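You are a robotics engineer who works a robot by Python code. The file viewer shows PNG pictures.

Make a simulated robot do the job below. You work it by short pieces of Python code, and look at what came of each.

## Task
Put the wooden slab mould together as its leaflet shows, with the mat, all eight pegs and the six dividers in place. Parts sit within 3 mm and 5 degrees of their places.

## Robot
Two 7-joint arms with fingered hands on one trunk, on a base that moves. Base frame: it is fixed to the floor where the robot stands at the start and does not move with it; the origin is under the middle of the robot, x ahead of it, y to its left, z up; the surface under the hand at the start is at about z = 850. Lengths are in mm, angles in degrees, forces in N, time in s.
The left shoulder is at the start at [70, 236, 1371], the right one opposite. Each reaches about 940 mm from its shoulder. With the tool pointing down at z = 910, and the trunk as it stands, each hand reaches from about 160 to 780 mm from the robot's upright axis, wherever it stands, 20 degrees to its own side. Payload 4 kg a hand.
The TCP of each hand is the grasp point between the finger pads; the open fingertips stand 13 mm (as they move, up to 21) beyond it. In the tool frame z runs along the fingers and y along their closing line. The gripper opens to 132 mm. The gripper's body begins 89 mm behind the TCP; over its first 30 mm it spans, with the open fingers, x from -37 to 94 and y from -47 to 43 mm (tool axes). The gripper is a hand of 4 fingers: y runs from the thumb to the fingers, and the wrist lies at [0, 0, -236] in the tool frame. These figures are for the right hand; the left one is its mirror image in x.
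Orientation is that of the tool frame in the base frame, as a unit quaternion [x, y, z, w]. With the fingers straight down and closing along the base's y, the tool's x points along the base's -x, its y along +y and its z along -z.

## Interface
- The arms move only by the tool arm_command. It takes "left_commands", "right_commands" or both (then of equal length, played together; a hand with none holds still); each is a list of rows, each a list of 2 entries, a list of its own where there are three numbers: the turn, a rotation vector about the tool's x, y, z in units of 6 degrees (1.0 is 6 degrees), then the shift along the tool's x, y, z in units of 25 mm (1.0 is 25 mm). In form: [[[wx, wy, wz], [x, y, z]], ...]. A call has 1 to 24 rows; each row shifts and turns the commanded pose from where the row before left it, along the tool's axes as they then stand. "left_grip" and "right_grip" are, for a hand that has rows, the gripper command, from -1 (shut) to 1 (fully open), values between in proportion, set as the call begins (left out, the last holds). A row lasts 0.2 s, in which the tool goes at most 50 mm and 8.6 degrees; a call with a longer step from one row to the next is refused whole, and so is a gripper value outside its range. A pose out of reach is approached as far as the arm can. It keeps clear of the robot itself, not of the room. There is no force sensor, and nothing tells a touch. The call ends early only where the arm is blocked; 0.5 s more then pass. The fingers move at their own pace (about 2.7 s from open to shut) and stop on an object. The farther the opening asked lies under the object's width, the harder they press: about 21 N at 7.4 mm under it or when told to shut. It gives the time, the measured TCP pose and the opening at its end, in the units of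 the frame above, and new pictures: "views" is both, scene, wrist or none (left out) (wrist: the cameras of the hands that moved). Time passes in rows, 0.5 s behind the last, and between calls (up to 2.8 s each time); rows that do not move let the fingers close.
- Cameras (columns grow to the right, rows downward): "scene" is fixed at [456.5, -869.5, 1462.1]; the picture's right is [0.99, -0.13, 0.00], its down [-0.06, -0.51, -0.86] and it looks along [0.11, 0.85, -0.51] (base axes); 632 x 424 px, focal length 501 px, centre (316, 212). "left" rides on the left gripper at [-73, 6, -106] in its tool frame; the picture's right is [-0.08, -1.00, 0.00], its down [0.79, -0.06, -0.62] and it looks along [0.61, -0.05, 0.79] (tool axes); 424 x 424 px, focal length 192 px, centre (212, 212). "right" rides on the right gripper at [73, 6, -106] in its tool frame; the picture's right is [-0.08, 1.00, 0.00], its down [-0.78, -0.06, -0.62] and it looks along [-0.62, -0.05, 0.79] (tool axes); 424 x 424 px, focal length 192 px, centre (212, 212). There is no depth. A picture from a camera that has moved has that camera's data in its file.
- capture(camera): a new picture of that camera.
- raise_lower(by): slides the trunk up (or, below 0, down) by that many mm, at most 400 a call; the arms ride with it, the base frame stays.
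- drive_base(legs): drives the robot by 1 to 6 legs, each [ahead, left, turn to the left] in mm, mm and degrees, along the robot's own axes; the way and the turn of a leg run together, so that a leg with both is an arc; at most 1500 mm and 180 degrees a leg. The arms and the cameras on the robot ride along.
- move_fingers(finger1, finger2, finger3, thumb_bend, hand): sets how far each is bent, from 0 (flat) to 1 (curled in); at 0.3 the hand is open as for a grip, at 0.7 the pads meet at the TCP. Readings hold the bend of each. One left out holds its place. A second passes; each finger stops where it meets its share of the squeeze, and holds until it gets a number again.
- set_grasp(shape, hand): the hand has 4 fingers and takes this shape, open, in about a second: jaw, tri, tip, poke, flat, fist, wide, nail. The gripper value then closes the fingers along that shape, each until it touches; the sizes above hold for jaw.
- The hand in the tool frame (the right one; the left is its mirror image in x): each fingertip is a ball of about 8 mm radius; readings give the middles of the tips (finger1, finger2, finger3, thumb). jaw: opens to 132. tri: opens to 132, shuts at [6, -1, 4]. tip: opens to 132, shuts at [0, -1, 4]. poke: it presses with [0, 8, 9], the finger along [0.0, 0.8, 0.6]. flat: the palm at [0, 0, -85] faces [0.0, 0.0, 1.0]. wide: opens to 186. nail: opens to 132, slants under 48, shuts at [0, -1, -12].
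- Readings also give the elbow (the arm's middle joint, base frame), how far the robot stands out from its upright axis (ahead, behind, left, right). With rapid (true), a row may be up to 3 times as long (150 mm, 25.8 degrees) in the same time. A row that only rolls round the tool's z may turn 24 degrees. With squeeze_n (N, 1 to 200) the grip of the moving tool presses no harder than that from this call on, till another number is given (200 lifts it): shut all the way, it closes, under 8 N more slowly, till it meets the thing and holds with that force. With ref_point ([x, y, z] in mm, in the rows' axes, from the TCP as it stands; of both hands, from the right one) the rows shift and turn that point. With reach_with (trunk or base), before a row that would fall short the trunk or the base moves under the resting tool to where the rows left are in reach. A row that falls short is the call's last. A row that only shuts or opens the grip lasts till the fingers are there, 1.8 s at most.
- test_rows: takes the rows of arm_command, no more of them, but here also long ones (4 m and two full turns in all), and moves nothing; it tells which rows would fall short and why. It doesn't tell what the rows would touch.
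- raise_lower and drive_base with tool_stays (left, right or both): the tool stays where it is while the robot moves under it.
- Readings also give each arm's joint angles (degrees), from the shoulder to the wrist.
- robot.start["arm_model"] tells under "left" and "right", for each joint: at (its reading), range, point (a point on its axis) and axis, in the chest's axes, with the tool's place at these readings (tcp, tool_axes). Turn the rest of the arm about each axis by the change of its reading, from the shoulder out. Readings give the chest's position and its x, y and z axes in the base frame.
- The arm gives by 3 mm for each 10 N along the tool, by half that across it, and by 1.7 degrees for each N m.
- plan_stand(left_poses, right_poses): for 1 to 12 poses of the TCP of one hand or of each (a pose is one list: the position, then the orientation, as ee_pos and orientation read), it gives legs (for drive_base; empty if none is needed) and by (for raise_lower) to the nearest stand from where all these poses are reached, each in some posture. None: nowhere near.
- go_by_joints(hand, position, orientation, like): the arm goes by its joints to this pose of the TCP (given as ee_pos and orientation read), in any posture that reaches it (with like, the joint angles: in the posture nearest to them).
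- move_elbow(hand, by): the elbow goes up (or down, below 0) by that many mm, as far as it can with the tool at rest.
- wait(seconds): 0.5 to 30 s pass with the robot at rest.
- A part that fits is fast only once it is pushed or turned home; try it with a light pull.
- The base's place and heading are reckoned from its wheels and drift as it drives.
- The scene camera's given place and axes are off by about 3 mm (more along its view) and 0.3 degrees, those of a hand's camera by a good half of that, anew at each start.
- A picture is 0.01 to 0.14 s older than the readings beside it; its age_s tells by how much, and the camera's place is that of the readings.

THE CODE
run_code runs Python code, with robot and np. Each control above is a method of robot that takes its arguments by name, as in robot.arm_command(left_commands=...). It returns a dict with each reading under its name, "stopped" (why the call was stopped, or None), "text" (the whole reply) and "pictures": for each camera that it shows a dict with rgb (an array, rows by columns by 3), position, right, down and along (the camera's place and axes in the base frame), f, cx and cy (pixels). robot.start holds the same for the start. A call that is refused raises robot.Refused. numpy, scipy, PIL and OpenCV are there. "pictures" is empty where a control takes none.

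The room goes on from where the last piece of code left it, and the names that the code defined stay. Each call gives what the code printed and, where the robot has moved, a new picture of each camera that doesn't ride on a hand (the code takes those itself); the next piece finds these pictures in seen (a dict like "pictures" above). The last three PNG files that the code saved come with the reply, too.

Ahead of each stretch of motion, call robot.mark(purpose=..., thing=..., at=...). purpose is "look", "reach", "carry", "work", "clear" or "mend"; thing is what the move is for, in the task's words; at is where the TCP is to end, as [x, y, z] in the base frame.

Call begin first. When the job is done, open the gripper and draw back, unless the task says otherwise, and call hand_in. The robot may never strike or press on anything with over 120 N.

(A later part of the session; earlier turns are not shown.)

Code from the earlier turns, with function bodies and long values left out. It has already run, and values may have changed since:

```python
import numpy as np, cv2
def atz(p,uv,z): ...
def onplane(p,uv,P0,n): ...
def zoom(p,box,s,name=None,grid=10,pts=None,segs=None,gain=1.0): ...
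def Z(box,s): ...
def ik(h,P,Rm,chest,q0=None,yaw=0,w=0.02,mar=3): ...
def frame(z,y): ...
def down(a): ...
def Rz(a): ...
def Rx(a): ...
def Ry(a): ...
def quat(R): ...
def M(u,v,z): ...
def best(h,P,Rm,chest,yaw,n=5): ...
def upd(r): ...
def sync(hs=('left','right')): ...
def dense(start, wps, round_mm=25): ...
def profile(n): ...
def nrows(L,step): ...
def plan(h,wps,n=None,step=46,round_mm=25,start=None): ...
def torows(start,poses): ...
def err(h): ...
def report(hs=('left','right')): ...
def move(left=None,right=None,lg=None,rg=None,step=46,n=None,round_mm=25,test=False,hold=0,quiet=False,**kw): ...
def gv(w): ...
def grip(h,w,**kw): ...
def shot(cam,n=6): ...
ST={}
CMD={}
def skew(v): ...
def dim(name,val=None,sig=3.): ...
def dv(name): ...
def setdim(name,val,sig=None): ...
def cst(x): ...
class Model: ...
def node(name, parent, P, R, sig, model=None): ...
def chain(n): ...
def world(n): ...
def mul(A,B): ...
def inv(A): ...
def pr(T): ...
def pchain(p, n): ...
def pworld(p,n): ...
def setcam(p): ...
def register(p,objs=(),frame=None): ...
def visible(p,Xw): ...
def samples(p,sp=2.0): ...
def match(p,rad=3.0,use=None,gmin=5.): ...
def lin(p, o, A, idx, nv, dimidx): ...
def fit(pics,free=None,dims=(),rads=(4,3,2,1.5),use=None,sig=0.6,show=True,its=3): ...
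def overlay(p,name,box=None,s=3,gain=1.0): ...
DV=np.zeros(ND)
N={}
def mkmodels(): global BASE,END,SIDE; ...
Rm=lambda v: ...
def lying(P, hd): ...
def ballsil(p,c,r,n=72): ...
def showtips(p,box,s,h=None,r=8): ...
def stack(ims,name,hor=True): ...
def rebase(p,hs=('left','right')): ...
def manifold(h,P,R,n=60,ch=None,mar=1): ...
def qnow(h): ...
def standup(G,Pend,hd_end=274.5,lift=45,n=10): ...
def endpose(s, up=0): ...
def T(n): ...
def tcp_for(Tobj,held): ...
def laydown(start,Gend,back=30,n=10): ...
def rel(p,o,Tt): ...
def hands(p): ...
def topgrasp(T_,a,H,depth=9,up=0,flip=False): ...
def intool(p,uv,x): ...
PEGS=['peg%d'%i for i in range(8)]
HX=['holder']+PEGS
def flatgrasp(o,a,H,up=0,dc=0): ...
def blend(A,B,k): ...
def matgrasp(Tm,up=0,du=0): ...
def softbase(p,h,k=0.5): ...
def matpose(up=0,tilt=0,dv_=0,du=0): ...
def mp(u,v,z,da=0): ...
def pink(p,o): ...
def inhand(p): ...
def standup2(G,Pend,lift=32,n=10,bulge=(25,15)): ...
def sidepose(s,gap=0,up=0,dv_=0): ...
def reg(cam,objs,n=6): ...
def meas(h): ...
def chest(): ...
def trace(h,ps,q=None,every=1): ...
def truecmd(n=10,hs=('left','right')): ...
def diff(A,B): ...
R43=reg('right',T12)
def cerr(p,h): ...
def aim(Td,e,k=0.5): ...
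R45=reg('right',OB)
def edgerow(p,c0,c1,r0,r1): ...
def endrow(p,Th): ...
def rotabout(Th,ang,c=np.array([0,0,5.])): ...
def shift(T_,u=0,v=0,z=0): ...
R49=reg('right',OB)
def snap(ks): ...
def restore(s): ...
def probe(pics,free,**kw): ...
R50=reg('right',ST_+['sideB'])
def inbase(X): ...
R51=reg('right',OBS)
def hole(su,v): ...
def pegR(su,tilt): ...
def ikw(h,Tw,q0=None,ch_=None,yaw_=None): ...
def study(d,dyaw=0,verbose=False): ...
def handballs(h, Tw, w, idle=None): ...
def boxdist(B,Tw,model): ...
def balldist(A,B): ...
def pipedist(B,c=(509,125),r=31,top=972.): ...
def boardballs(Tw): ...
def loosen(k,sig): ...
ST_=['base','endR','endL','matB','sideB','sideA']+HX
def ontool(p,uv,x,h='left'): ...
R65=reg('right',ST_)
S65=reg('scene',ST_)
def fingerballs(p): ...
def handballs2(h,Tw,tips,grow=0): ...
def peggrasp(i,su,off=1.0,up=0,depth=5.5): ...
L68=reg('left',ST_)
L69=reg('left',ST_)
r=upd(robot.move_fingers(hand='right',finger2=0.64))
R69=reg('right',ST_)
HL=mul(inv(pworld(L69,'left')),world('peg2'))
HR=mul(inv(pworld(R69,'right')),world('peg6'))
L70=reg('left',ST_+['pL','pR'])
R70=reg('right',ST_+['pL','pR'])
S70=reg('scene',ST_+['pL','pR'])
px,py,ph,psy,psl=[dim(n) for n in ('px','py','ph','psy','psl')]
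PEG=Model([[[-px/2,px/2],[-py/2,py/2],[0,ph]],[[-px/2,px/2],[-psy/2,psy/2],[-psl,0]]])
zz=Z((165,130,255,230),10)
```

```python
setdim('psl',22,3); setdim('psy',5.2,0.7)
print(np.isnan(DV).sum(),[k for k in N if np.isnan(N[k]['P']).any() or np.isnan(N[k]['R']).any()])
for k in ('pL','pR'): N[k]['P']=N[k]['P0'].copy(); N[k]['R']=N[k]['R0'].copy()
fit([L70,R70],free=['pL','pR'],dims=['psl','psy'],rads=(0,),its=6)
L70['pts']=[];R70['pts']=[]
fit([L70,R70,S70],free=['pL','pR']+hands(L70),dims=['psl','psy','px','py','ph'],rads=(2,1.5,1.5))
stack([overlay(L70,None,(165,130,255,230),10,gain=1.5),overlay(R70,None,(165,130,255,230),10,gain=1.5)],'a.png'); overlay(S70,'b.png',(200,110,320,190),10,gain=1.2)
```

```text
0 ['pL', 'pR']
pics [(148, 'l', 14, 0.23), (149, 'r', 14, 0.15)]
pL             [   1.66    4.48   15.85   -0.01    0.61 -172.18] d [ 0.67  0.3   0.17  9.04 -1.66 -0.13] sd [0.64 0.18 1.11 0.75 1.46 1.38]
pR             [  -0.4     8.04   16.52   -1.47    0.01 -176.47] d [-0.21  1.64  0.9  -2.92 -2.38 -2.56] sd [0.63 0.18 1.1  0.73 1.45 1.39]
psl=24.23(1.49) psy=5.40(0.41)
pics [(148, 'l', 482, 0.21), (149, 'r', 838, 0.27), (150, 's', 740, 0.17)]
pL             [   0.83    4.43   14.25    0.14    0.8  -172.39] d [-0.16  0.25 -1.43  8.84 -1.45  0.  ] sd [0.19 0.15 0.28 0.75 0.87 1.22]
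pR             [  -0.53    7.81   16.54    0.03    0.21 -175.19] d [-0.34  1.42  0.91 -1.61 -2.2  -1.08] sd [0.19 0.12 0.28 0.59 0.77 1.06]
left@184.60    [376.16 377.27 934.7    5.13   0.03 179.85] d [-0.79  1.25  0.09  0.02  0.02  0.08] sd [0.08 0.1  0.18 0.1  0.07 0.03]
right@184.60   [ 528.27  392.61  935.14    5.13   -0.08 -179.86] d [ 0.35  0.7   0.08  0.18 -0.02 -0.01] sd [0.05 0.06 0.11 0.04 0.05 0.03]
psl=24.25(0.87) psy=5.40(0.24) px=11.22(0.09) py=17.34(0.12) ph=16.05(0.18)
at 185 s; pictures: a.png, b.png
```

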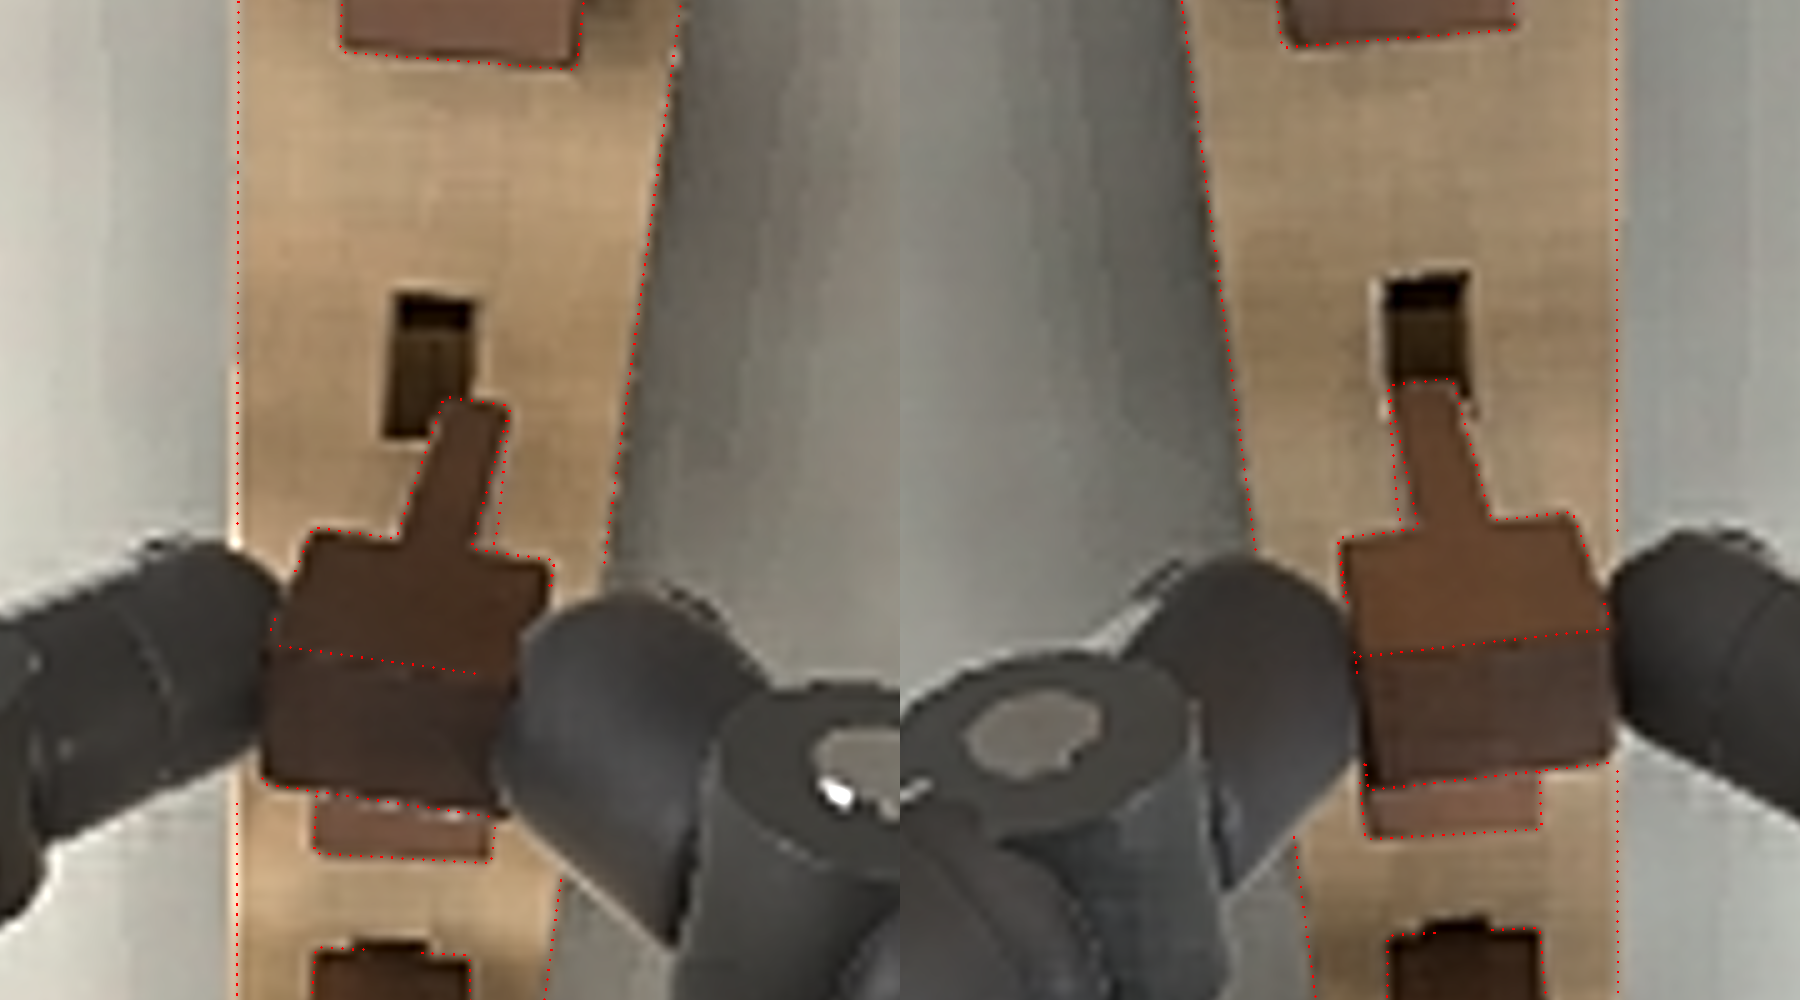

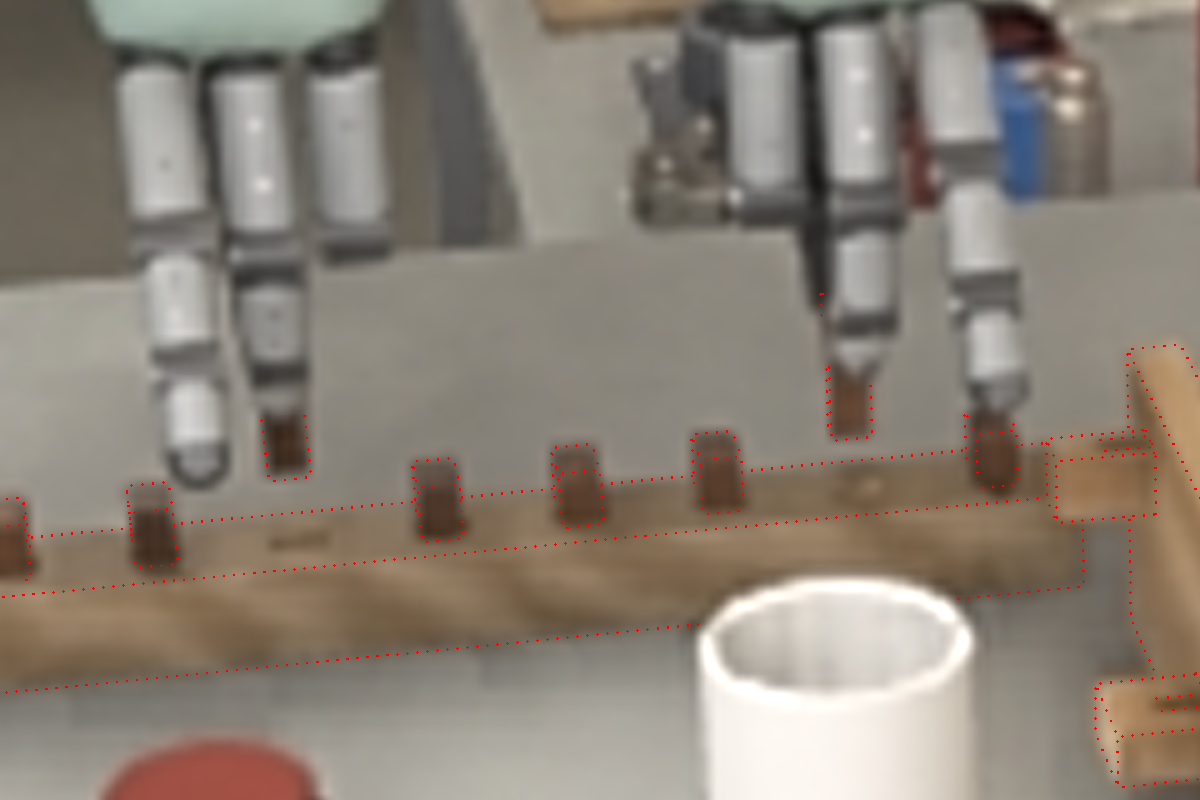

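```python
MOULD=['base','endR','endL','matB','sideB','sideA']
def holeframe(su,v):
    # frame at the top of the tenon, on its middle line, at u=0 of that part
    if abs(v)<100: return mul(world('base'),(np.array([0,np.sign(v)*dv('vt'),dv('zt')]),np.eye(3)))
    P,R=world('endL' if v>0 else 'endR'); 
    if v>0: R=R@Rz(180)
    return P+R@[0,0,dv('c1')],R
def freehole(su,v):
    F=holeframe(su,v); S=mul(inv(F),world('sideB' if su>0 else 'sideA'))
    # outer face of the side board at the frame's v=0,z=0
    n=S[1][:,1]; P0=S[0]+n*su*dv('t')/2; uf=(P0@n)/n[0]
    hw_=dv('W')/2 if abs(v)<100 else dv('We')/2
    return abs(uf),hw_+dv('h0'),hw_+dv('h1')
def pegpose(su,v,h,th=7,du=0,dv_=0,d=9):
    F=holeframe(su,v); uf,a,b=freehole(su,v)
    uc=(max(uf,a+d*np.tan(np.radians(th)))+b)/2
    R=Ry(su*th); return mul(F,(np.array([su*uc+du,dv_,0])+R@[0,0,dv('psl')+h],R))
def pegballs(Tw):
    X=np.array([[x,0,z,2.7] for x in (-2.9,2.9) for z in np.linspace(-dv('psl')+2.7,0,6)]+[[0,y,z,5.6] for y in (-3,3) for z in (5.6,10.4)],float); X[:,:3]=Tw[0]+X[:,:3]@Tw[1].T; return X
def clear(B,objs): 
    d={o:boxdist(B,world(o),N[o]['model']) for o in objs}; o=min(d,key=d.get); return '%s %.1f'%(o,d[o])
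def checkpath(PS,held={},every=1):
    n=len(next(iter(PS.values())))
    for i in list(range(0,n-1,every))+[n-1]:
        s=''; BB={}
        for h in ('left','right'):
            Tw=PS[h][i] if h in PS else CMD[h]; BB[h]=B=handballs2(h,Tw,ST[h+'_fingertips'])
            if h in PS:
                s+=' | %s %s %s pipe %.0f'%(h[0],np.round(Tw[0]),clear(B,ST_),pipedist(B))
                if h in held: Bp=pegballs(mul(Tw,T(held[h]))); s+=' peg: %s pipe %.0f'%(clear(Bp,ST_),pipedist(Bp))
        print(s,'| L-R %.0f'%balldist(BB['left'],BB['right']))
for su in (-1,1):
    for v in (128,55,-55,-128): print(su,v,freehole(su,v))
HLo=tcp_for(pegpose(-1,55,7),'pL'); HRo=tcp_for(pegpose(1,55,7),'pR')
for h,nm,su in (('left','pL',-1),('right','pR',1)):
    for hh in (0,-9,-11):
        B=handballs2(h,tcp_for(pegpose(su,55,hh),nm),ST[h+'_fingertips']); print(h,hh,[clear(B[i*18:i*18+18],MOULD) for i in range(4)])
l0=CMD['left']; r0=CMD['right']
wl=[(l0[0]+[12,-4,28],l0[1]),(HLo[0]+[-30,12,50],HLo[1]),(HLo[0]+[-5,0,22],HLo[1]),HLo]
wr=[(r0[0]+[10,-5,52],r0[1]),(HRo[0]+[4,0,66],HRo[1]),(HRo[0]+[7,0,35],HRo[1]),HRo]
PS=move(left=wl,right=wr,test=True,step=36); checkpath(PS,{'left':'pL','right':'pR'})
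```

```text
-1 128 (np.float64(93.7266789793027), np.float64(92.7028547780804), np.float64(107.44823862867302))
-1 55 (np.float64(93.76031229651495), np.float64(92.76197616631967), np.float64(107.5073600169123))
-1 -55 (np.float64(94.16726470047314), np.float64(92.76197616631967), np.float64(107.5073600169123))
-1 -128 (np.float64(93.71517925649484), np.float64(92.7028547780804), np.float64(107.44823862867302))
1 128 (np.float64(93.71345235806517), np.float64(92.7028547780804), np.float64(107.44823862867302))
1 55 (np.float64(94.26592259907005), np.float64(92.76197616631967), np.float64(107.5073600169123))
1 -55 (np.float64(94.65951555719006), np.float64(92.76197616631967), np.float64(107.5073600169123))
1 -128 (np.float64(95.59110226931809), np.float64(92.7028547780804), np.float64(107.44823862867302))
left 0 ['sideA 30.5', 'sideA 3.4', 'sideA 7.9', 'sideA 3.4']
left -9 ['sideA 28.2', 'sideA 2.4', 'sideA -1.0', 'sideA 2.3']
left -11 ['sideA 28.0', 'sideA 2.2', 'sideA -3.0', 'sideA 2.1']
right 0 ['sideB 29.7', 'sideB 3.4', 'sideB 10.8', 'sideB 2.5']
right -9 ['sideB 28.1', 'sideB 2.3', 'sideB 1.9', 'sideB 1.3']
right -11 ['sideB 27.8', 'sideB 2.0', 'sideB -0.1', 'sideB 1.1']
13 rows: right hand would fall short: row 11, 12 (row 11: joint 3 at its end (1 is at the shoulder); short by 8.0 mm and 0.0 degrees; another posture of the arm reaches the last pose; with reach_with the robot looks for a place from which the rows are in reach)
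left fingertips at the last pose, as now bent (base frame): [[577.0, 153.0, 947.0], [597.0, 236.0, 920.0], [612.0, 285.0, 965.0], [595.0, 265.0, 922.0]]
right fingertips at the last pose, as now bent (base frame): [[842.0, 176.0, 941.0], [810.0, 251.0, 918.0], [789.0, 300.0, 967.0], [807.0, 284.0, 918.0]]
 | l [382. 375. 943.] peg3 45.1 pipe 162 peg: peg3 25.3 pipe 235 | r [532. 388. 949.] sideA 45.2 pipe 133 peg: peg7 29.0 pipe 216 | L-R 58
 | l [394. 370. 959.] peg3 55.8 pipe 151 peg: peg3 29.1 pipe 225 | r [539. 385. 976.] sideA 61.5 pipe 133 peg: peg7 45.3 pipe 214 | L-R 54
 | l [415. 357. 963.] peg3 60.7 pipe 128 peg: peg3 32.4 pipe 205 | r [568. 373. 987.] sideA 53.0 pipe 137 peg: sideA 37.3 pipe 207 | L-R 65
 | l [437. 344. 965.] peg3 64.1 pipe 105 peg: peg4 41.9 pipe 185 | r [600. 360. 987.] sideA 44.3 pipe 147 peg: sideA 17.3 pipe 205 | L-R 80
 | l [459. 331. 966.] peg4 68.3 pipe 82 peg: peg4 52.3 pipe 166 | r [633. 347. 988.] endL 44.6 pipe 162 peg: endL 18.8 pipe 208 | L-R 95
 | l [481. 318. 967.] peg5 76.6 pipe 61 peg: peg5 66.2 pipe 149 | r [665. 334. 988.] endL 45.9 pipe 181 peg: endL 17.7 pipe 215 | L-R 109
 | l [502. 305. 968.] peg5 83.1 pipe 43 peg: endL 69.4 pipe 134 | r [698. 321. 988.] endL 45.6 pipe 205 peg: endL 20.2 pipe 227 | L-R 124
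 | l [524. 292. 969.] endL 68.6 pipe 30 peg: endL 53.9 pipe 122 | r [731. 307. 989.] endL 46.5 pipe 222 peg: endL 30.5 pipe 243 | L-R 138
 | l [546. 279. 970.] endL 59.5 pipe 24 peg: endL 48.0 pipe 113 | r [763. 294. 989.] sideB 48.5 pipe 243 peg: sideB 25.0 pipe 261 | L-R 152
 | l [567. 267. 966.] sideA 44.1 pipe 23 peg: sideA 29.5 pipe 109 | r [796. 281. 989.] sideB 45.8 pipe 266 peg: sideB 18.9 pipe 282 | L-R 167
 | l [584. 258. 949.] sideA 20.9 pipe 26 peg: sideA 13.3 pipe 109 | r [814. 274. 965.] sideB 27.1 pipe 276 peg: sideB 8.2 pipe 295 | L-R 169
 | l [593. 255. 931.] sideA 6.8 pipe 32 peg: sideA 5.1 pipe 112 | r [811. 274. 937.] sideB 6.6 pipe 271 peg: sideB 5.1 pipe 293 | L-R 158
 | l [596. 255. 921.] sideA 4.2 pipe 35 peg: sideA 2.5 pipe 113 | r [809. 274. 923.] sideB 3.4 pipe 268 peg: sideB 2.3 pipe 290 | L-R 152
at 185 s; pictures: scene
```

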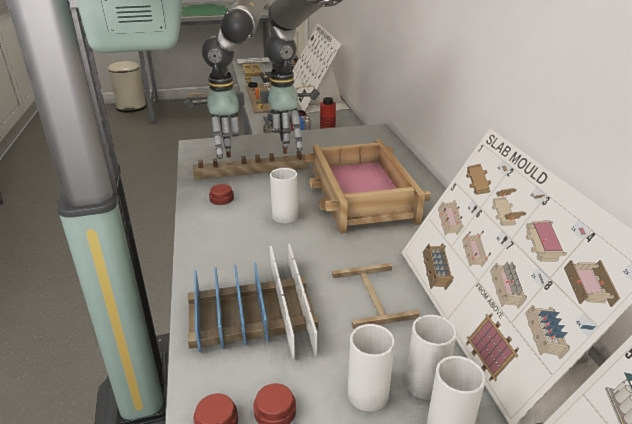

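```python
HRo=tcp_for(pegpose(1,-55,7,du=0.7),'pR'); HLo=tcp_for(pegpose(-1,55,7,du=-0.7),'pL')
wl=[(l0[0]+[12,-4,28],l0[1]),(HLo[0]+[-30,12,50],HLo[1]),(HLo[0]+[-7,0,22],HLo[1]),HLo]
wr=[(r0[0]+[10,-8,52],r0[1]),(HRo[0]+[10,0,68],HRo[1]),(HRo[0]+[9,0,33],HRo[1]),HRo]
PS=move(left=wl,right=wr,test=True,step=36); checkpath(PS,{'left':'pL','right':'pR'})
for hh in (0,-9,-11):
    B=handballs2('right',tcp_for(pegpose(1,-55,hh),'pR'),ST['right_fingertips']); print(hh,[clear(B[i*18:i*18+18],MOULD) for i in range(4)], [inbase(b[:3])[0]+b[3] for b in B[-6:]])
```

```text
15 rows: every row is in reach
left fingertips at the last pose, as now bent (base frame): [[577.0, 153.0, 947.0], [596.0, 236.0, 920.0], [611.0, 285.0, 965.0], [594.0, 265.0, 922.0]]
right fingertips at the last pose, as now bent (base frame): [[852.0, 67.0, 941.0], [820.0, 142.0, 919.0], [799.0, 190.0, 967.0], [817.0, 175.0, 918.0]]
 | l [382. 375. 942.] peg3 44.2 pipe 163 peg: peg3 25.2 pipe 236 | r [532. 388. 949.] sideA 45.2 pipe 132 peg: peg7 29.0 pipe 215 | L-R 59
 | l [391. 371. 956.] peg3 53.8 pipe 154 peg: peg3 28.3 pipe 228 | r [538. 383. 975.] sideA 61.4 pipe 131 peg: peg7 45.1 pipe 211 | L-R 57
 | l [408. 362. 963.] peg3 60.4 pipe 135 peg: peg3 30.7 pipe 212 | r [563. 364. 987.] sideA 55.9 pipe 127 peg: sideA 38.7 pipe 197 | L-R 66
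 | l [427. 350. 964.] peg3 61.6 pipe 116 peg: peg3 36.2 pipe 195 | r [591. 343. 988.] sideA 45.6 pipe 128 peg: sideA 19.5 pipe 186 | L-R 79
 | l [445. 339. 965.] peg4 65.1 pipe 96 peg: peg4 45.0 pipe 178 | r [619. 322. 988.] sideA 44.9 pipe 136 peg: endL 17.8 pipe 179 | L-R 93
 | l [463. 328. 966.] peg4 69.8 pipe 78 peg: peg4 55.1 pipe 163 | r [647. 301. 989.] endL 46.6 pipe 150 peg: sideA 28.1 pipe 178 | L-R 107
 | l [482. 317. 967.] peg5 77.0 pipe 60 peg: peg5 67.0 pipe 148 | r [675. 280. 989.] endL 54.8 pipe 163 peg: endL 50.1 pipe 182 | L-R 121
 | l [500. 306. 968.] peg5 82.5 pipe 45 peg: endL 71.4 pipe 136 | r [703. 259. 989.] endL 68.9 pipe 174 peg: matB 68.6 pipe 192 | L-R 136
 | l [519. 295. 969.] endL 72.1 pipe 32 peg: endL 57.3 pipe 125 | r [731. 238. 990.] sideB 68.3 pipe 189 peg: sideB 55.2 pipe 206 | L-R 151
 | l [537. 284. 970.] endL 62.5 pipe 25 peg: endL 49.3 pipe 116 | r [759. 216. 990.] sideB 53.6 pipe 209 peg: sideB 33.2 pipe 224 | L-R 165
 | l [555. 273. 970.] sideA 55.3 pipe 23 peg: sideA 41.5 pipe 110 | r [787. 195. 991.] sideB 47.9 pipe 232 peg: sideB 20.9 pipe 244 | L-R 177
 | l [572. 263. 961.] sideA 37.5 pipe 22 peg: sideA 24.9 pipe 108 | r [815. 174. 991.] sideB 48.6 pipe 256 peg: sideB 21.7 pipe 268 | L-R 192
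 | l [585. 257. 945.] sideA 18.1 pipe 26 peg: sideA 12.8 pipe 109 | r [827. 165. 965.] sideB 28.5 pipe 263 peg: sideB 11.9 pipe 278 | L-R 191
 | l [592. 255. 929.] sideA 7.6 pipe 31 peg: sideA 5.9 pipe 111 | r [822. 165. 937.] sideB 7.9 pipe 256 peg: sideB 6.5 pipe 273 | L-R 178
 | l [595. 255. 921.] sideA 4.9 pipe 34 peg: sideA 3.2 pipe 113 | r [818. 165. 923.] sideB 3.9 pipe 252 peg: sideB 2.8 pipe 269 | L-R 171
0 ['endR 18.2', 'sideB 3.2', 'sideB 10.8', 'sideB 2.3'] [np.float64(168.80032090886488), np.float64(172.5513213848783), np.float64(177.55265535289627), np.float64(182.55398932091413), np.float64(217.98191072140025), np.float64(185.9297610533823)]
-9 ['endR 11.6', 'sideB 2.1', 'sideB 1.9', 'sideB 1.2'] [np.float64(167.70349681821853), np.float64(171.45449729423197), np.float64(176.45583126224992), np.float64(181.45716523026772), np.float64(216.8850866307539), np.float64(184.83293696273594)]
-11 ['endR 10.4', 'sideB 1.8', 'sideB -0.1', 'sideB 0.9'] [np.float64(167.45975813140822), np.float64(171.21075860742167), np.float64(176.2120925754396), np.float64(181.21342654345747), np.float64(216.6413479439436), np.float64(184.5891982759256)]
at 185 s; pictures: scene
```

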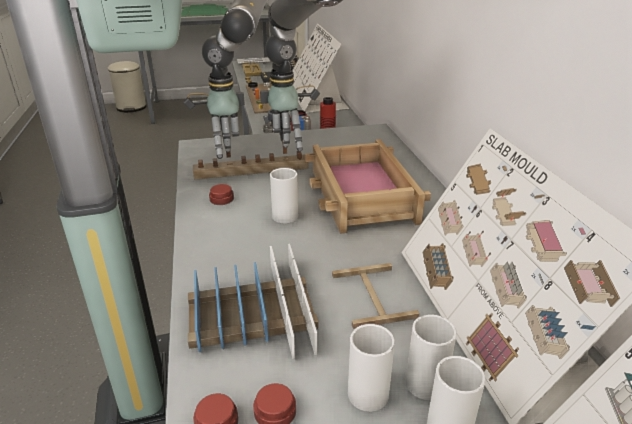

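```python
def line(u,z,v0=-300,v1=300): 
    P,R=world('base'); return [(P+R@[u,v,z],P+R@[u,v+20,z]) for v in range(v0,v1,20)]
for p in (R45,S70): setcam(p)
stack([zoom(R45,(0,0,212,340),3,grid=0,segs=line(226,0)),zoom(S70,(360,100,520,300),5,grid=0,segs=line(226,0,-250,450))],'a.png')
```

```text
at 185 s; pictures: a.png
```

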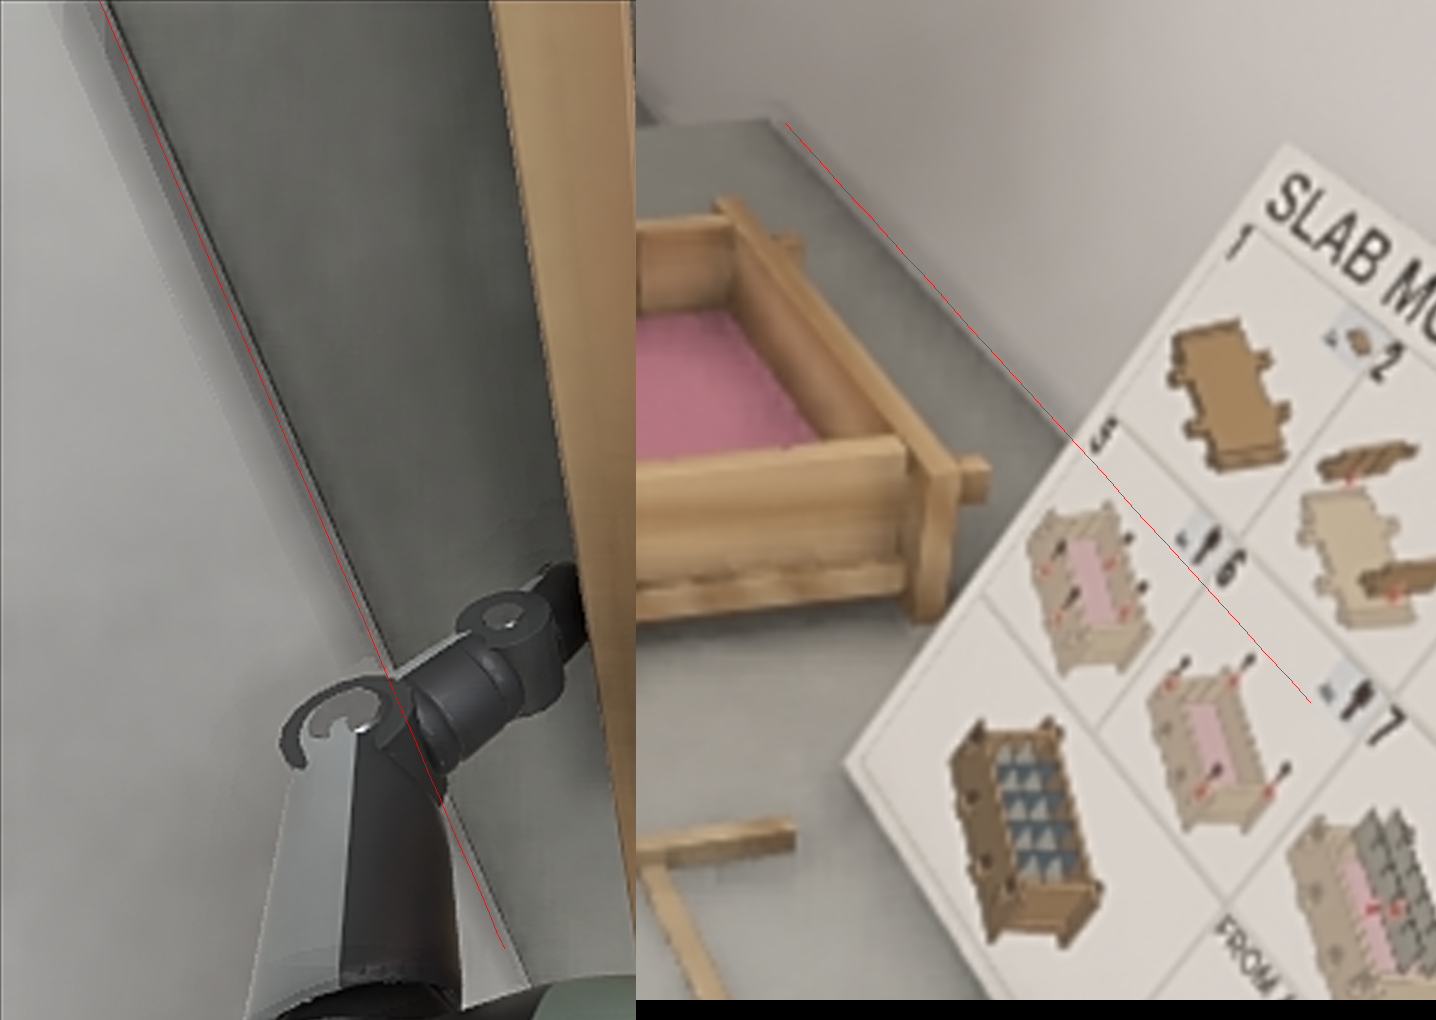

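```python
for p in (R45,R43,R49,R50,R51,S70): setcam(p)
stack([zoom(R45,(0,0,150,250),4,grid=20,gain=1.3),zoom(R50,(0,0,100,250),4,grid=20,gain=1.3),zoom(S70,(365,110,465,200),8,grid=10,gain=1.3)],'a.png')
print(inbase(R45['position']),inbase(R50['position']),inbase(S70['position']))
```

```text
[128.19 -47.22 168.71] [ 81.57 -48.65 167.93] [ -329.95 -1051.41   610.14]
at 185 s; pictures: a.png
```

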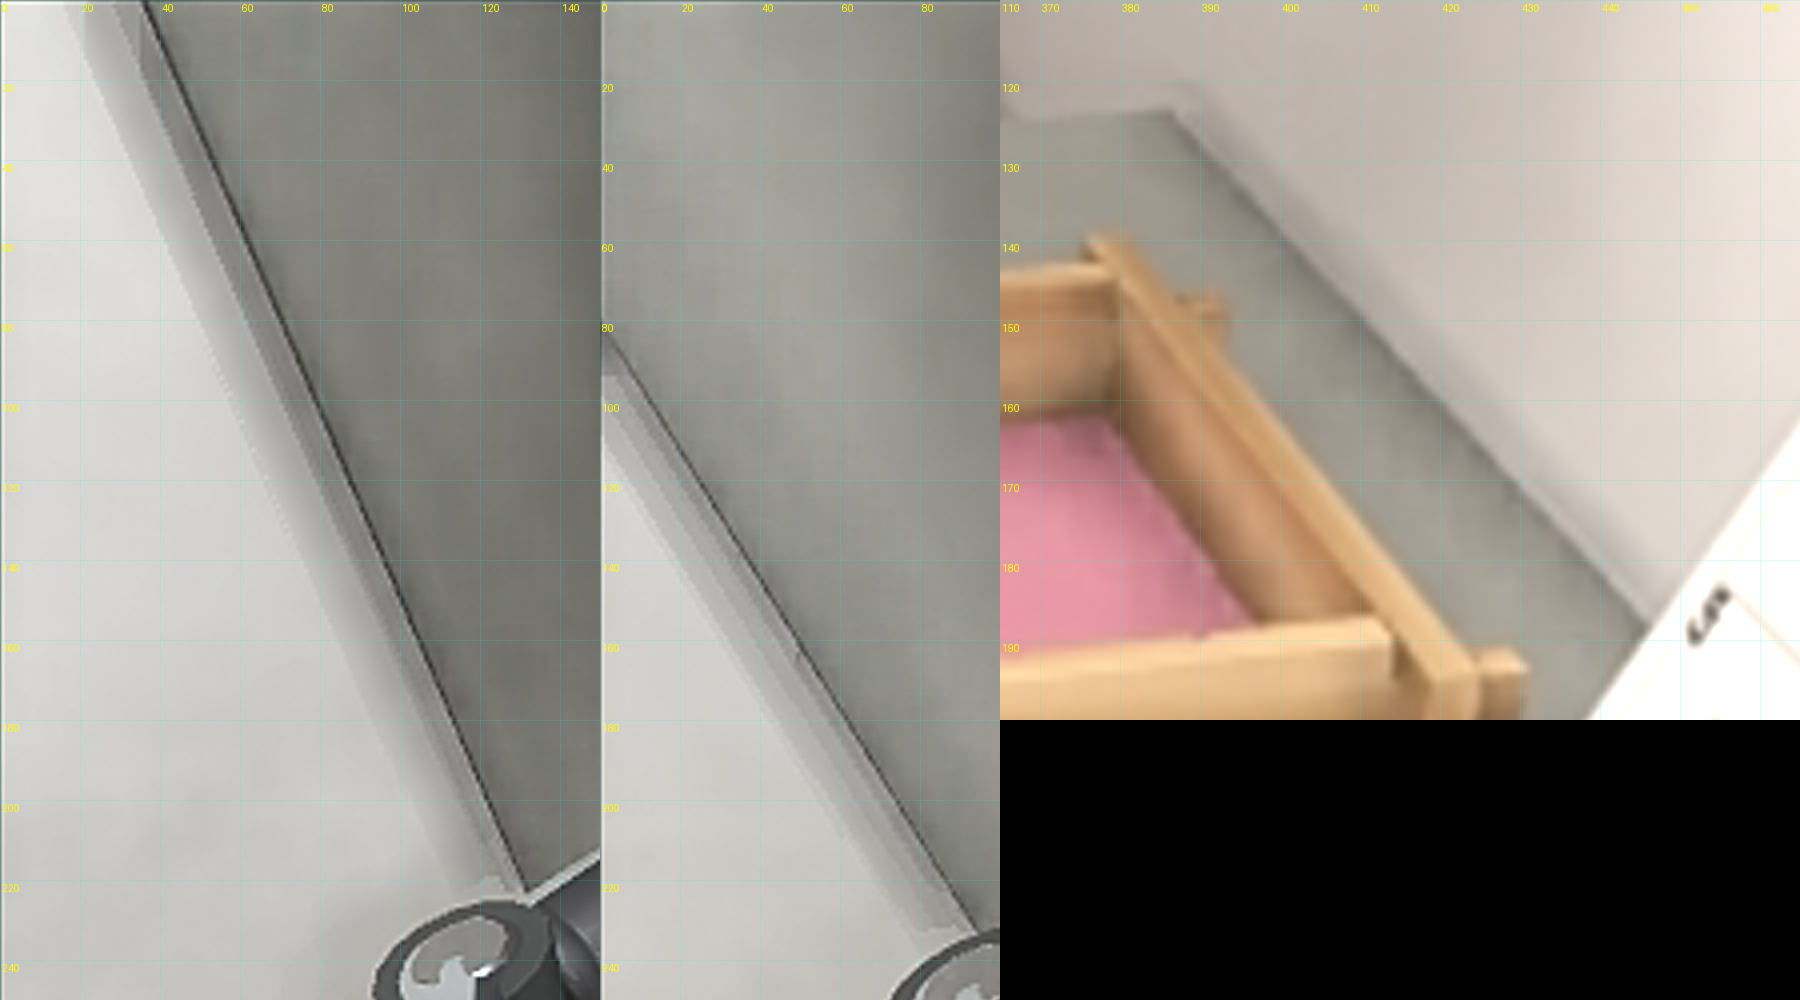

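```python
for p,uvs in ((R45,[(37.5,2),(80,102),(131,221)]),(R50,[(1,81),(94,232)]),(S70,[(386.5,123.7),(420,160),(445.5,188)])):
    print([inbase(atz(p,uv,850.4)) for uv in uvs])
setcam(S65)
im=zoom(S65,(305,70,355,105),20,'a.png',grid=5,gain=1.2)
Th=pworld(R65,'right')
def toolxz(p,uv,Th,y=6):
    X=onplane(p,uv,Th[0]+Th[1][:,1]*y,Th[1][:,1]); return Th[1].T@(X-Th[0])
for uv in [(336,89.5),(330.5,96),(331,85),(326,91)]: print(uv,toolxz(S65,uv,Th))
```

```text
[array([223.84, -87.34,   0.04]), array([223.42, -35.37,   0.04]), array([222.02,  80.51,   0.04])]
[array([223.17, -54.69,   0.04]), array([221.65,  88.4 ,   0.04])]
[array([217.83, 461.38,   0.04]), array([220.64, 168.76,   0.04]), array([221.44,  -4.23,   0.04])]
(336, 89.5) [  97.47    6.   -120.47]
(330.5, 96) [  83.07    6.   -104.17]
(331, 85) [  83.98    6.   -133.09]
(326, 91) [  70.92    6.   -118.18]
at 185 s; pictures: a.png
```

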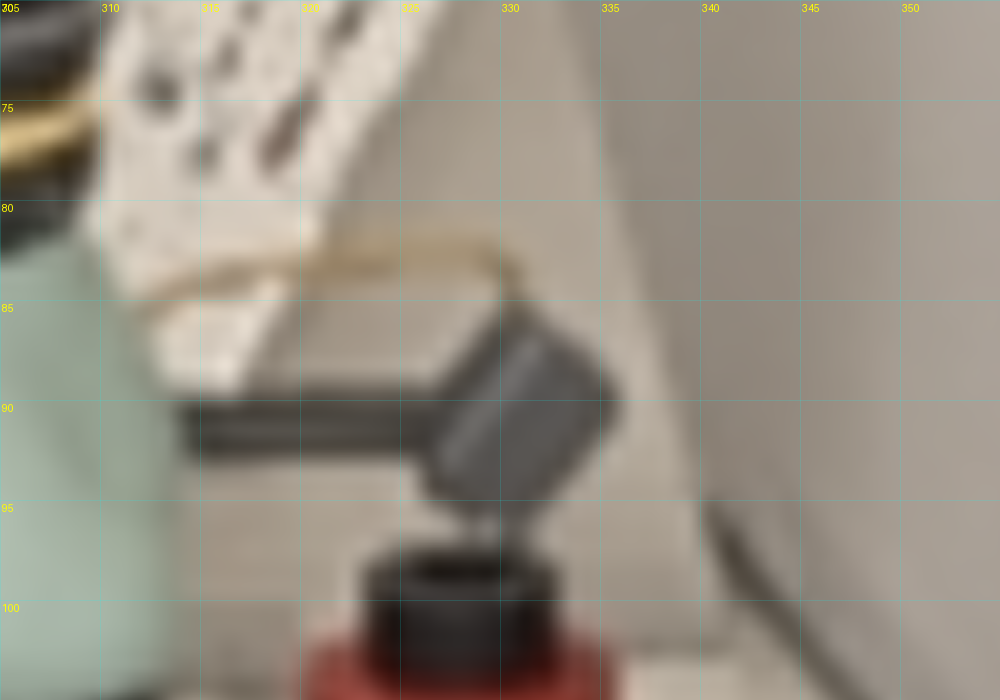

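```python
def walldist(Tw,h='right'):
    m=1 if h=='right' else -1
    X=inbase(Tw[0]+Tw[1]@[m*96,6,-120]); return 222.7-0.0105*X[1]-X[0]
def upright(Tw,ang): 
    B=world('base')[1]; return Tw[0],B@Ry(ang)@B.T@Tw[1]
HRo=tcp_for(pegpose(1,-55,7,th=5.5,du=0.9),'pR')
wr=[(r0[0]+[10,-8,52],r0[1]),upright((HRo[0]+[3,0,72],HRo[1]),-4),upright((HRo[0]+[4,0,33],HRo[1]),-3),HRo]
PS=move(left=wl,right=wr,test=True,step=32,round_mm=20); checkpath({h:PS[h][-6:] for h in PS},{'left':'pL','right':'pR'}); print([round(walldist(T_),1) for T_ in PS['right'][-6:]])
robot.mark(purpose='carry',thing='peg',at=HLo[0].tolist())
move(left=wl,right=wr,step=32,round_mm=20)
for h in ('left','right'): print(ST[h+'_bend'],ST[h+'_fingertips'])
def newheld(old,new,sig=(0.4,1.5,1.5,6,3,2)): node(new,N[old]['parent'],*T(old),sig,N[old]['model']); return new
pl=newheld('pL','pL1'); pr_=newheld('pR','pR1')
OB=ST_+[pl,pr_]
L71=reg('left',OB); R71=reg('right',OB); S71=reg('scene',OB)
fit([L71,R71,S71],free=hands(L71)+[pl,pr_],show=True)
stack([overlay(L71,None,(100,60,330,290),4,gain=1.3),overlay(R71,None,(100,60,330,290),4,gain=1.3)],'a.png')
```

```text
17 rows: every row is in reach
left fingertips at the last pose, as now bent (base frame): [[577.0, 153.0, 947.0], [596.0, 235.0, 920.0], [611.0, 285.0, 965.0], [594.0, 265.0, 922.0]]
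right fingertips at the last pose, as now bent (base frame): [[850.0, 67.0, 942.0], [819.0, 142.0, 919.0], [797.0, 190.0, 967.0], [816.0, 175.0, 918.0]]
 | l [547. 278. 970.] endL 59.5 pipe 24 peg: endL 48.5 pipe 112 | r [771. 203. 994.] sideB 53.2 pipe 215 peg: sideB 27.6 pipe 233 | L-R 162
 | l [563. 268. 968.] sideA 48.7 pipe 24 peg: sideA 33.7 pipe 109 | r [795. 184. 995.] sideB 51.8 pipe 235 peg: sideB 24.9 pipe 253 | L-R 174
 | l [576. 261. 957.] sideA 31.9 pipe 22 peg: sideA 21.0 pipe 108 | r [818. 166. 990.] sideB 48.6 pipe 254 peg: sideB 22.2 pipe 273 | L-R 189
 | l [587. 256. 942.] sideA 15.3 pipe 27 peg: sideA 11.0 pipe 109 | r [820. 164. 960.] sideB 21.4 pipe 253 peg: sideB 8.5 pipe 275 | L-R 179
 | l [593. 255. 928.] sideA 7.2 pipe 32 peg: sideA 5.5 pipe 111 | r [818. 164. 936.] sideB 4.7 pipe 251 peg: sideB 5.0 pipe 272 | L-R 172
 | l [595. 255. 921.] sideA 4.9 pipe 34 peg: sideA 3.2 pipe 113 | r [817. 164. 924.] sideB 3.0 pipe 250 peg: sideB 2.7 pipe 269 | L-R 169
[np.float64(59.9), np.float64(37.1), np.float64(15.1), np.float64(10.8), np.float64(9.3), np.float64(8.6)]
left pos [595.11 253.93 923.2 ] err [ 0.2  -1.1   2.01] rot [-0.08 -0.19 -0.02] w 101.6 q [78, 15, -112, 105, -59, -24, 81]
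right pos [819.13 162.98 923.9 ] err [ 2.21 -1.47  0.3 ] rot [-0.13 -0.12  0.15] w 100.6 q [83, 4, -125, 48, -66, 19, -127]
[0.0, 0.63, 1.0, 0.66] [[-23.0, 104.2, -14.3], [0.2, 20.8, 4.9], [22.3, -22.3, -43.6], [-0.6, -8.9, -1.1]]
[0.0, 0.6, 1.0, 0.7] [[22.4, 102.8, -13.6], [-0.4, 23.8, 6.0], [-23.1, -22.0, -43.8], [-0.2, -9.1, 3.4]]
pics [(151, 'l', 993, 0.21), (152, 'r', 1022, 0.16), (153, 's', 691, 0.18)]
left@189.20    [595.24 257.52 923.21   4.58  -6.23 172.39] d [-0.4   1.47 -0.06  0.08  0.06  0.08] sd [0.05 0.08 0.05 0.04 0.03 0.03]
right@189.20   [818.   168.03 925.79   4.68   5.54 175.03] d [-0.5   1.87  1.17 -0.05 -0.06  0.06] sd [0.05 0.09 0.06 0.03 0.03 0.03]
pL1            [   0.85    4.48   13.49    0.86    2.11 -171.17] d [ 0.02  0.05 -0.76  1.21  1.32  0.69] sd [0.34 0.21 0.67 0.98 1.28 1.52]
pR1            [  -0.55    8.33   17.03    0.25    3.02 -174.46] d [-0.02  0.52  0.49  0.72  2.81  0.2 ] sd [0.35 0.19 0.53 1.01 1.04 1.32]
at 189 s; pictures: scene, a.png
```

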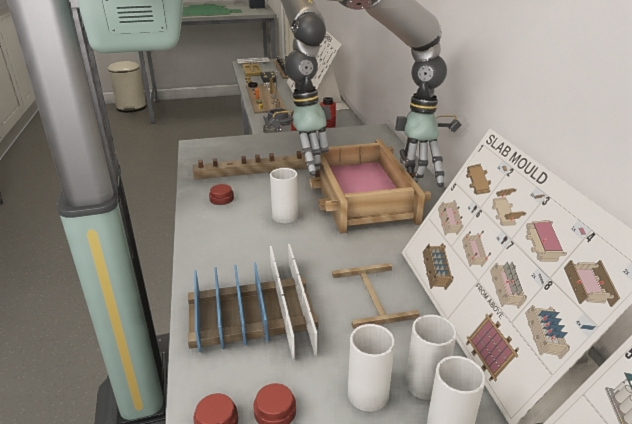

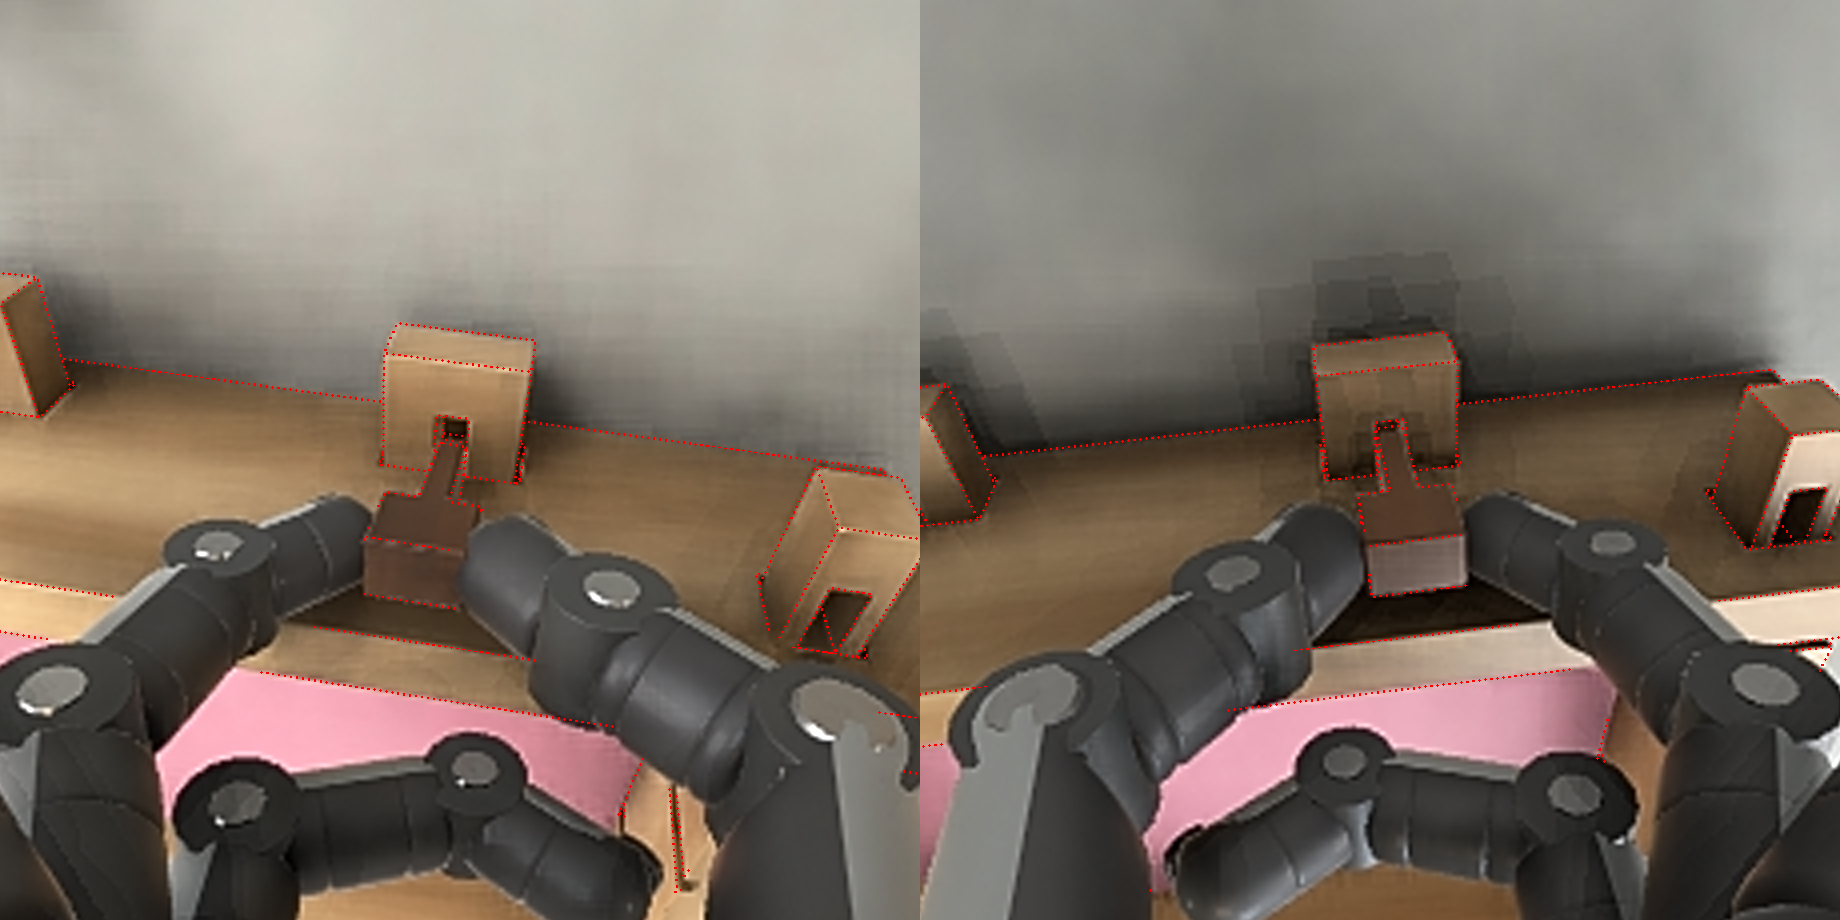

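```python
OB=ST_+['pL','pR']
for p in (L71,R71,S71): p['objs']=OB
for k in ('sideA','sideB'): loosen(k,[1,0.8,0.1,0.1,0.4,0.3])
for k in ('endL','endR'): loosen(k,[0.8,0.5,0.2,0.15,0.1,0.3])
loosen('base',[0.4,0.4,0,0,0,0.1])
fit([L71,R71,S71],free=hands(L71)+MOULD,show='obj',use=MOULD,dims=['h0','h1','hw'])
loosen('pL',[0.4,1,0.8,3,2,2]); loosen('pR',[0.4,1,0.8,3,2,2])
fit([L70,R70,S70,L71,R71,S71],free=['pL','pR'],show='obj',use=['pL','pR'],rads=(2,1.5))
def pegerr(p,nm,su,v):
    F=holeframe(su,v); D=mul(inv(F),pworld(p,nm)); tip=D[0]-D[1][:,2]*dv('psl'); ax=D[1][:,2]
    c=tip-ax*tip[2]/ax[2]; uf,a,b=freehole(su,v)
    print(nm,'tip',tip,'axis meets top at u %.2f v %.2f'%(abs(c[0]),c[1]),'free %.2f..%.2f -> centre %.2f'%(max(uf,a),b,(max(uf,a)+b)/2),'lean u %.1f v %.1f yaw %.1f'%(np.degrees(ax[0]),np.degrees(ax[1]),np.degrees(np.arctan(D[1][1,0]/D[1][0,0]))))
pegerr(L71,'pL',-1,55); pegerr(R71,'pR',1,-55)
for su in (-1,1):
    for v in (128,55,-55,-128): print(su,v,np.round(freehole(su,v),2))
stack([overlay(L71,None,(180,135,245,215),12,gain=1.3),overlay(R71,None,(180,135,245,215),12,gain=1.3)],'a.png')
```

```text
pics [(151, 'l', 733, 0.14), (152, 'r', 984, 0.14), (153, 's', 501, 0.17)]
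base           [706.94 201.75   0.     4.31   0.    -0.  ] d [ 0.24 -0.3   0.   -0.    0.   -0.01] sd [0.16 0.21 0.   0.   0.   0.06]
endR           [  -1.11 -128.12   20.98   -0.26    0.01    0.03] d [-0.1  -0.04  0.05  0.01 -0.02  0.04] sd [0.25 0.3  0.16 0.14 0.09 0.16]
endL           [ -0.03 128.22  21.07 179.82  -0.08  -0.23] d [ 0.01  0.24  0.06  0.07  0.06 -0.02] sd [0.23 0.19 0.12 0.13 0.08 0.09]
matB           [-0.81 -0.31 26.44 -0.24  0.01  0.02] d [-0.81 -0.31  0.17  0.02  0.01 -0.24] sd [0.65 0.32 0.22 0.1  0.1  0.55]
sideB          [ 87.07   0.18  -0.03 -89.8   -0.01   0.22] d [-0.41  0.13 -0.04 -0.03  0.25 -0.  ] sd [0.13 0.18 0.08 0.06 0.1  0.07]
sideA          [-86.63   0.29   0.03 -90.23   0.     0.53] d [-0.04  0.25 -0.09  0.08 -0.14 -0.02] sd [0.12 0.18 0.08 0.06 0.11 0.07]
h0=13.33(0.56) h1=28.68(0.15) hw=7.11(0.15)
pics [(148, 'l', 76, 0.2), (149, 'r', 92, 0.21), (150, 's', 18, 0.15), (151, 'l', 33, 0.44), (152, 'r', 52, 0.35), (153, 's', 9, 0.36)]
pL             [   0.86    4.39   14.19    0.03    0.83 -172.13] d [ 0.03 -0.04 -0.06  0.25  0.03 -0.11] sd [0.13 0.12 0.17 0.65 0.57 0.94]
pR             [  -0.59    7.86   16.59    0.18    1.11 -174.94] d [-0.06  0.04  0.05  0.25  0.91  0.14] sd [0.14 0.1  0.18 0.5  0.5  0.8 ]
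pL tip [-101.42    1.11    8.95] axis meets top at u 100.31 v 1.14 free 93.85..107.51 -> centre 100.68 lean u -7.1 v -0.2 yaw 0.2
pR tip [104.42   1.26   9.04] axis meets top at u 103.72 v 1.28 free 94.36..107.51 -> centre 100.94 lean u 4.4 v -0.1 yaw 0.1
-1 128 [ 93.94  92.1  107.45]
-1 55 [ 93.85  92.16 107.51]
-1 -55 [ 94.3   92.16 107.51]
-1 -128 [ 93.85  92.1  107.45]
1 128 [ 93.54  92.1  107.45]
1 55 [ 93.98  92.16 107.51]
1 -55 [ 94.36  92.16 107.51]
1 -128 [ 95.58  92.1  107.45]
at 189 s; pictures: a.png
```

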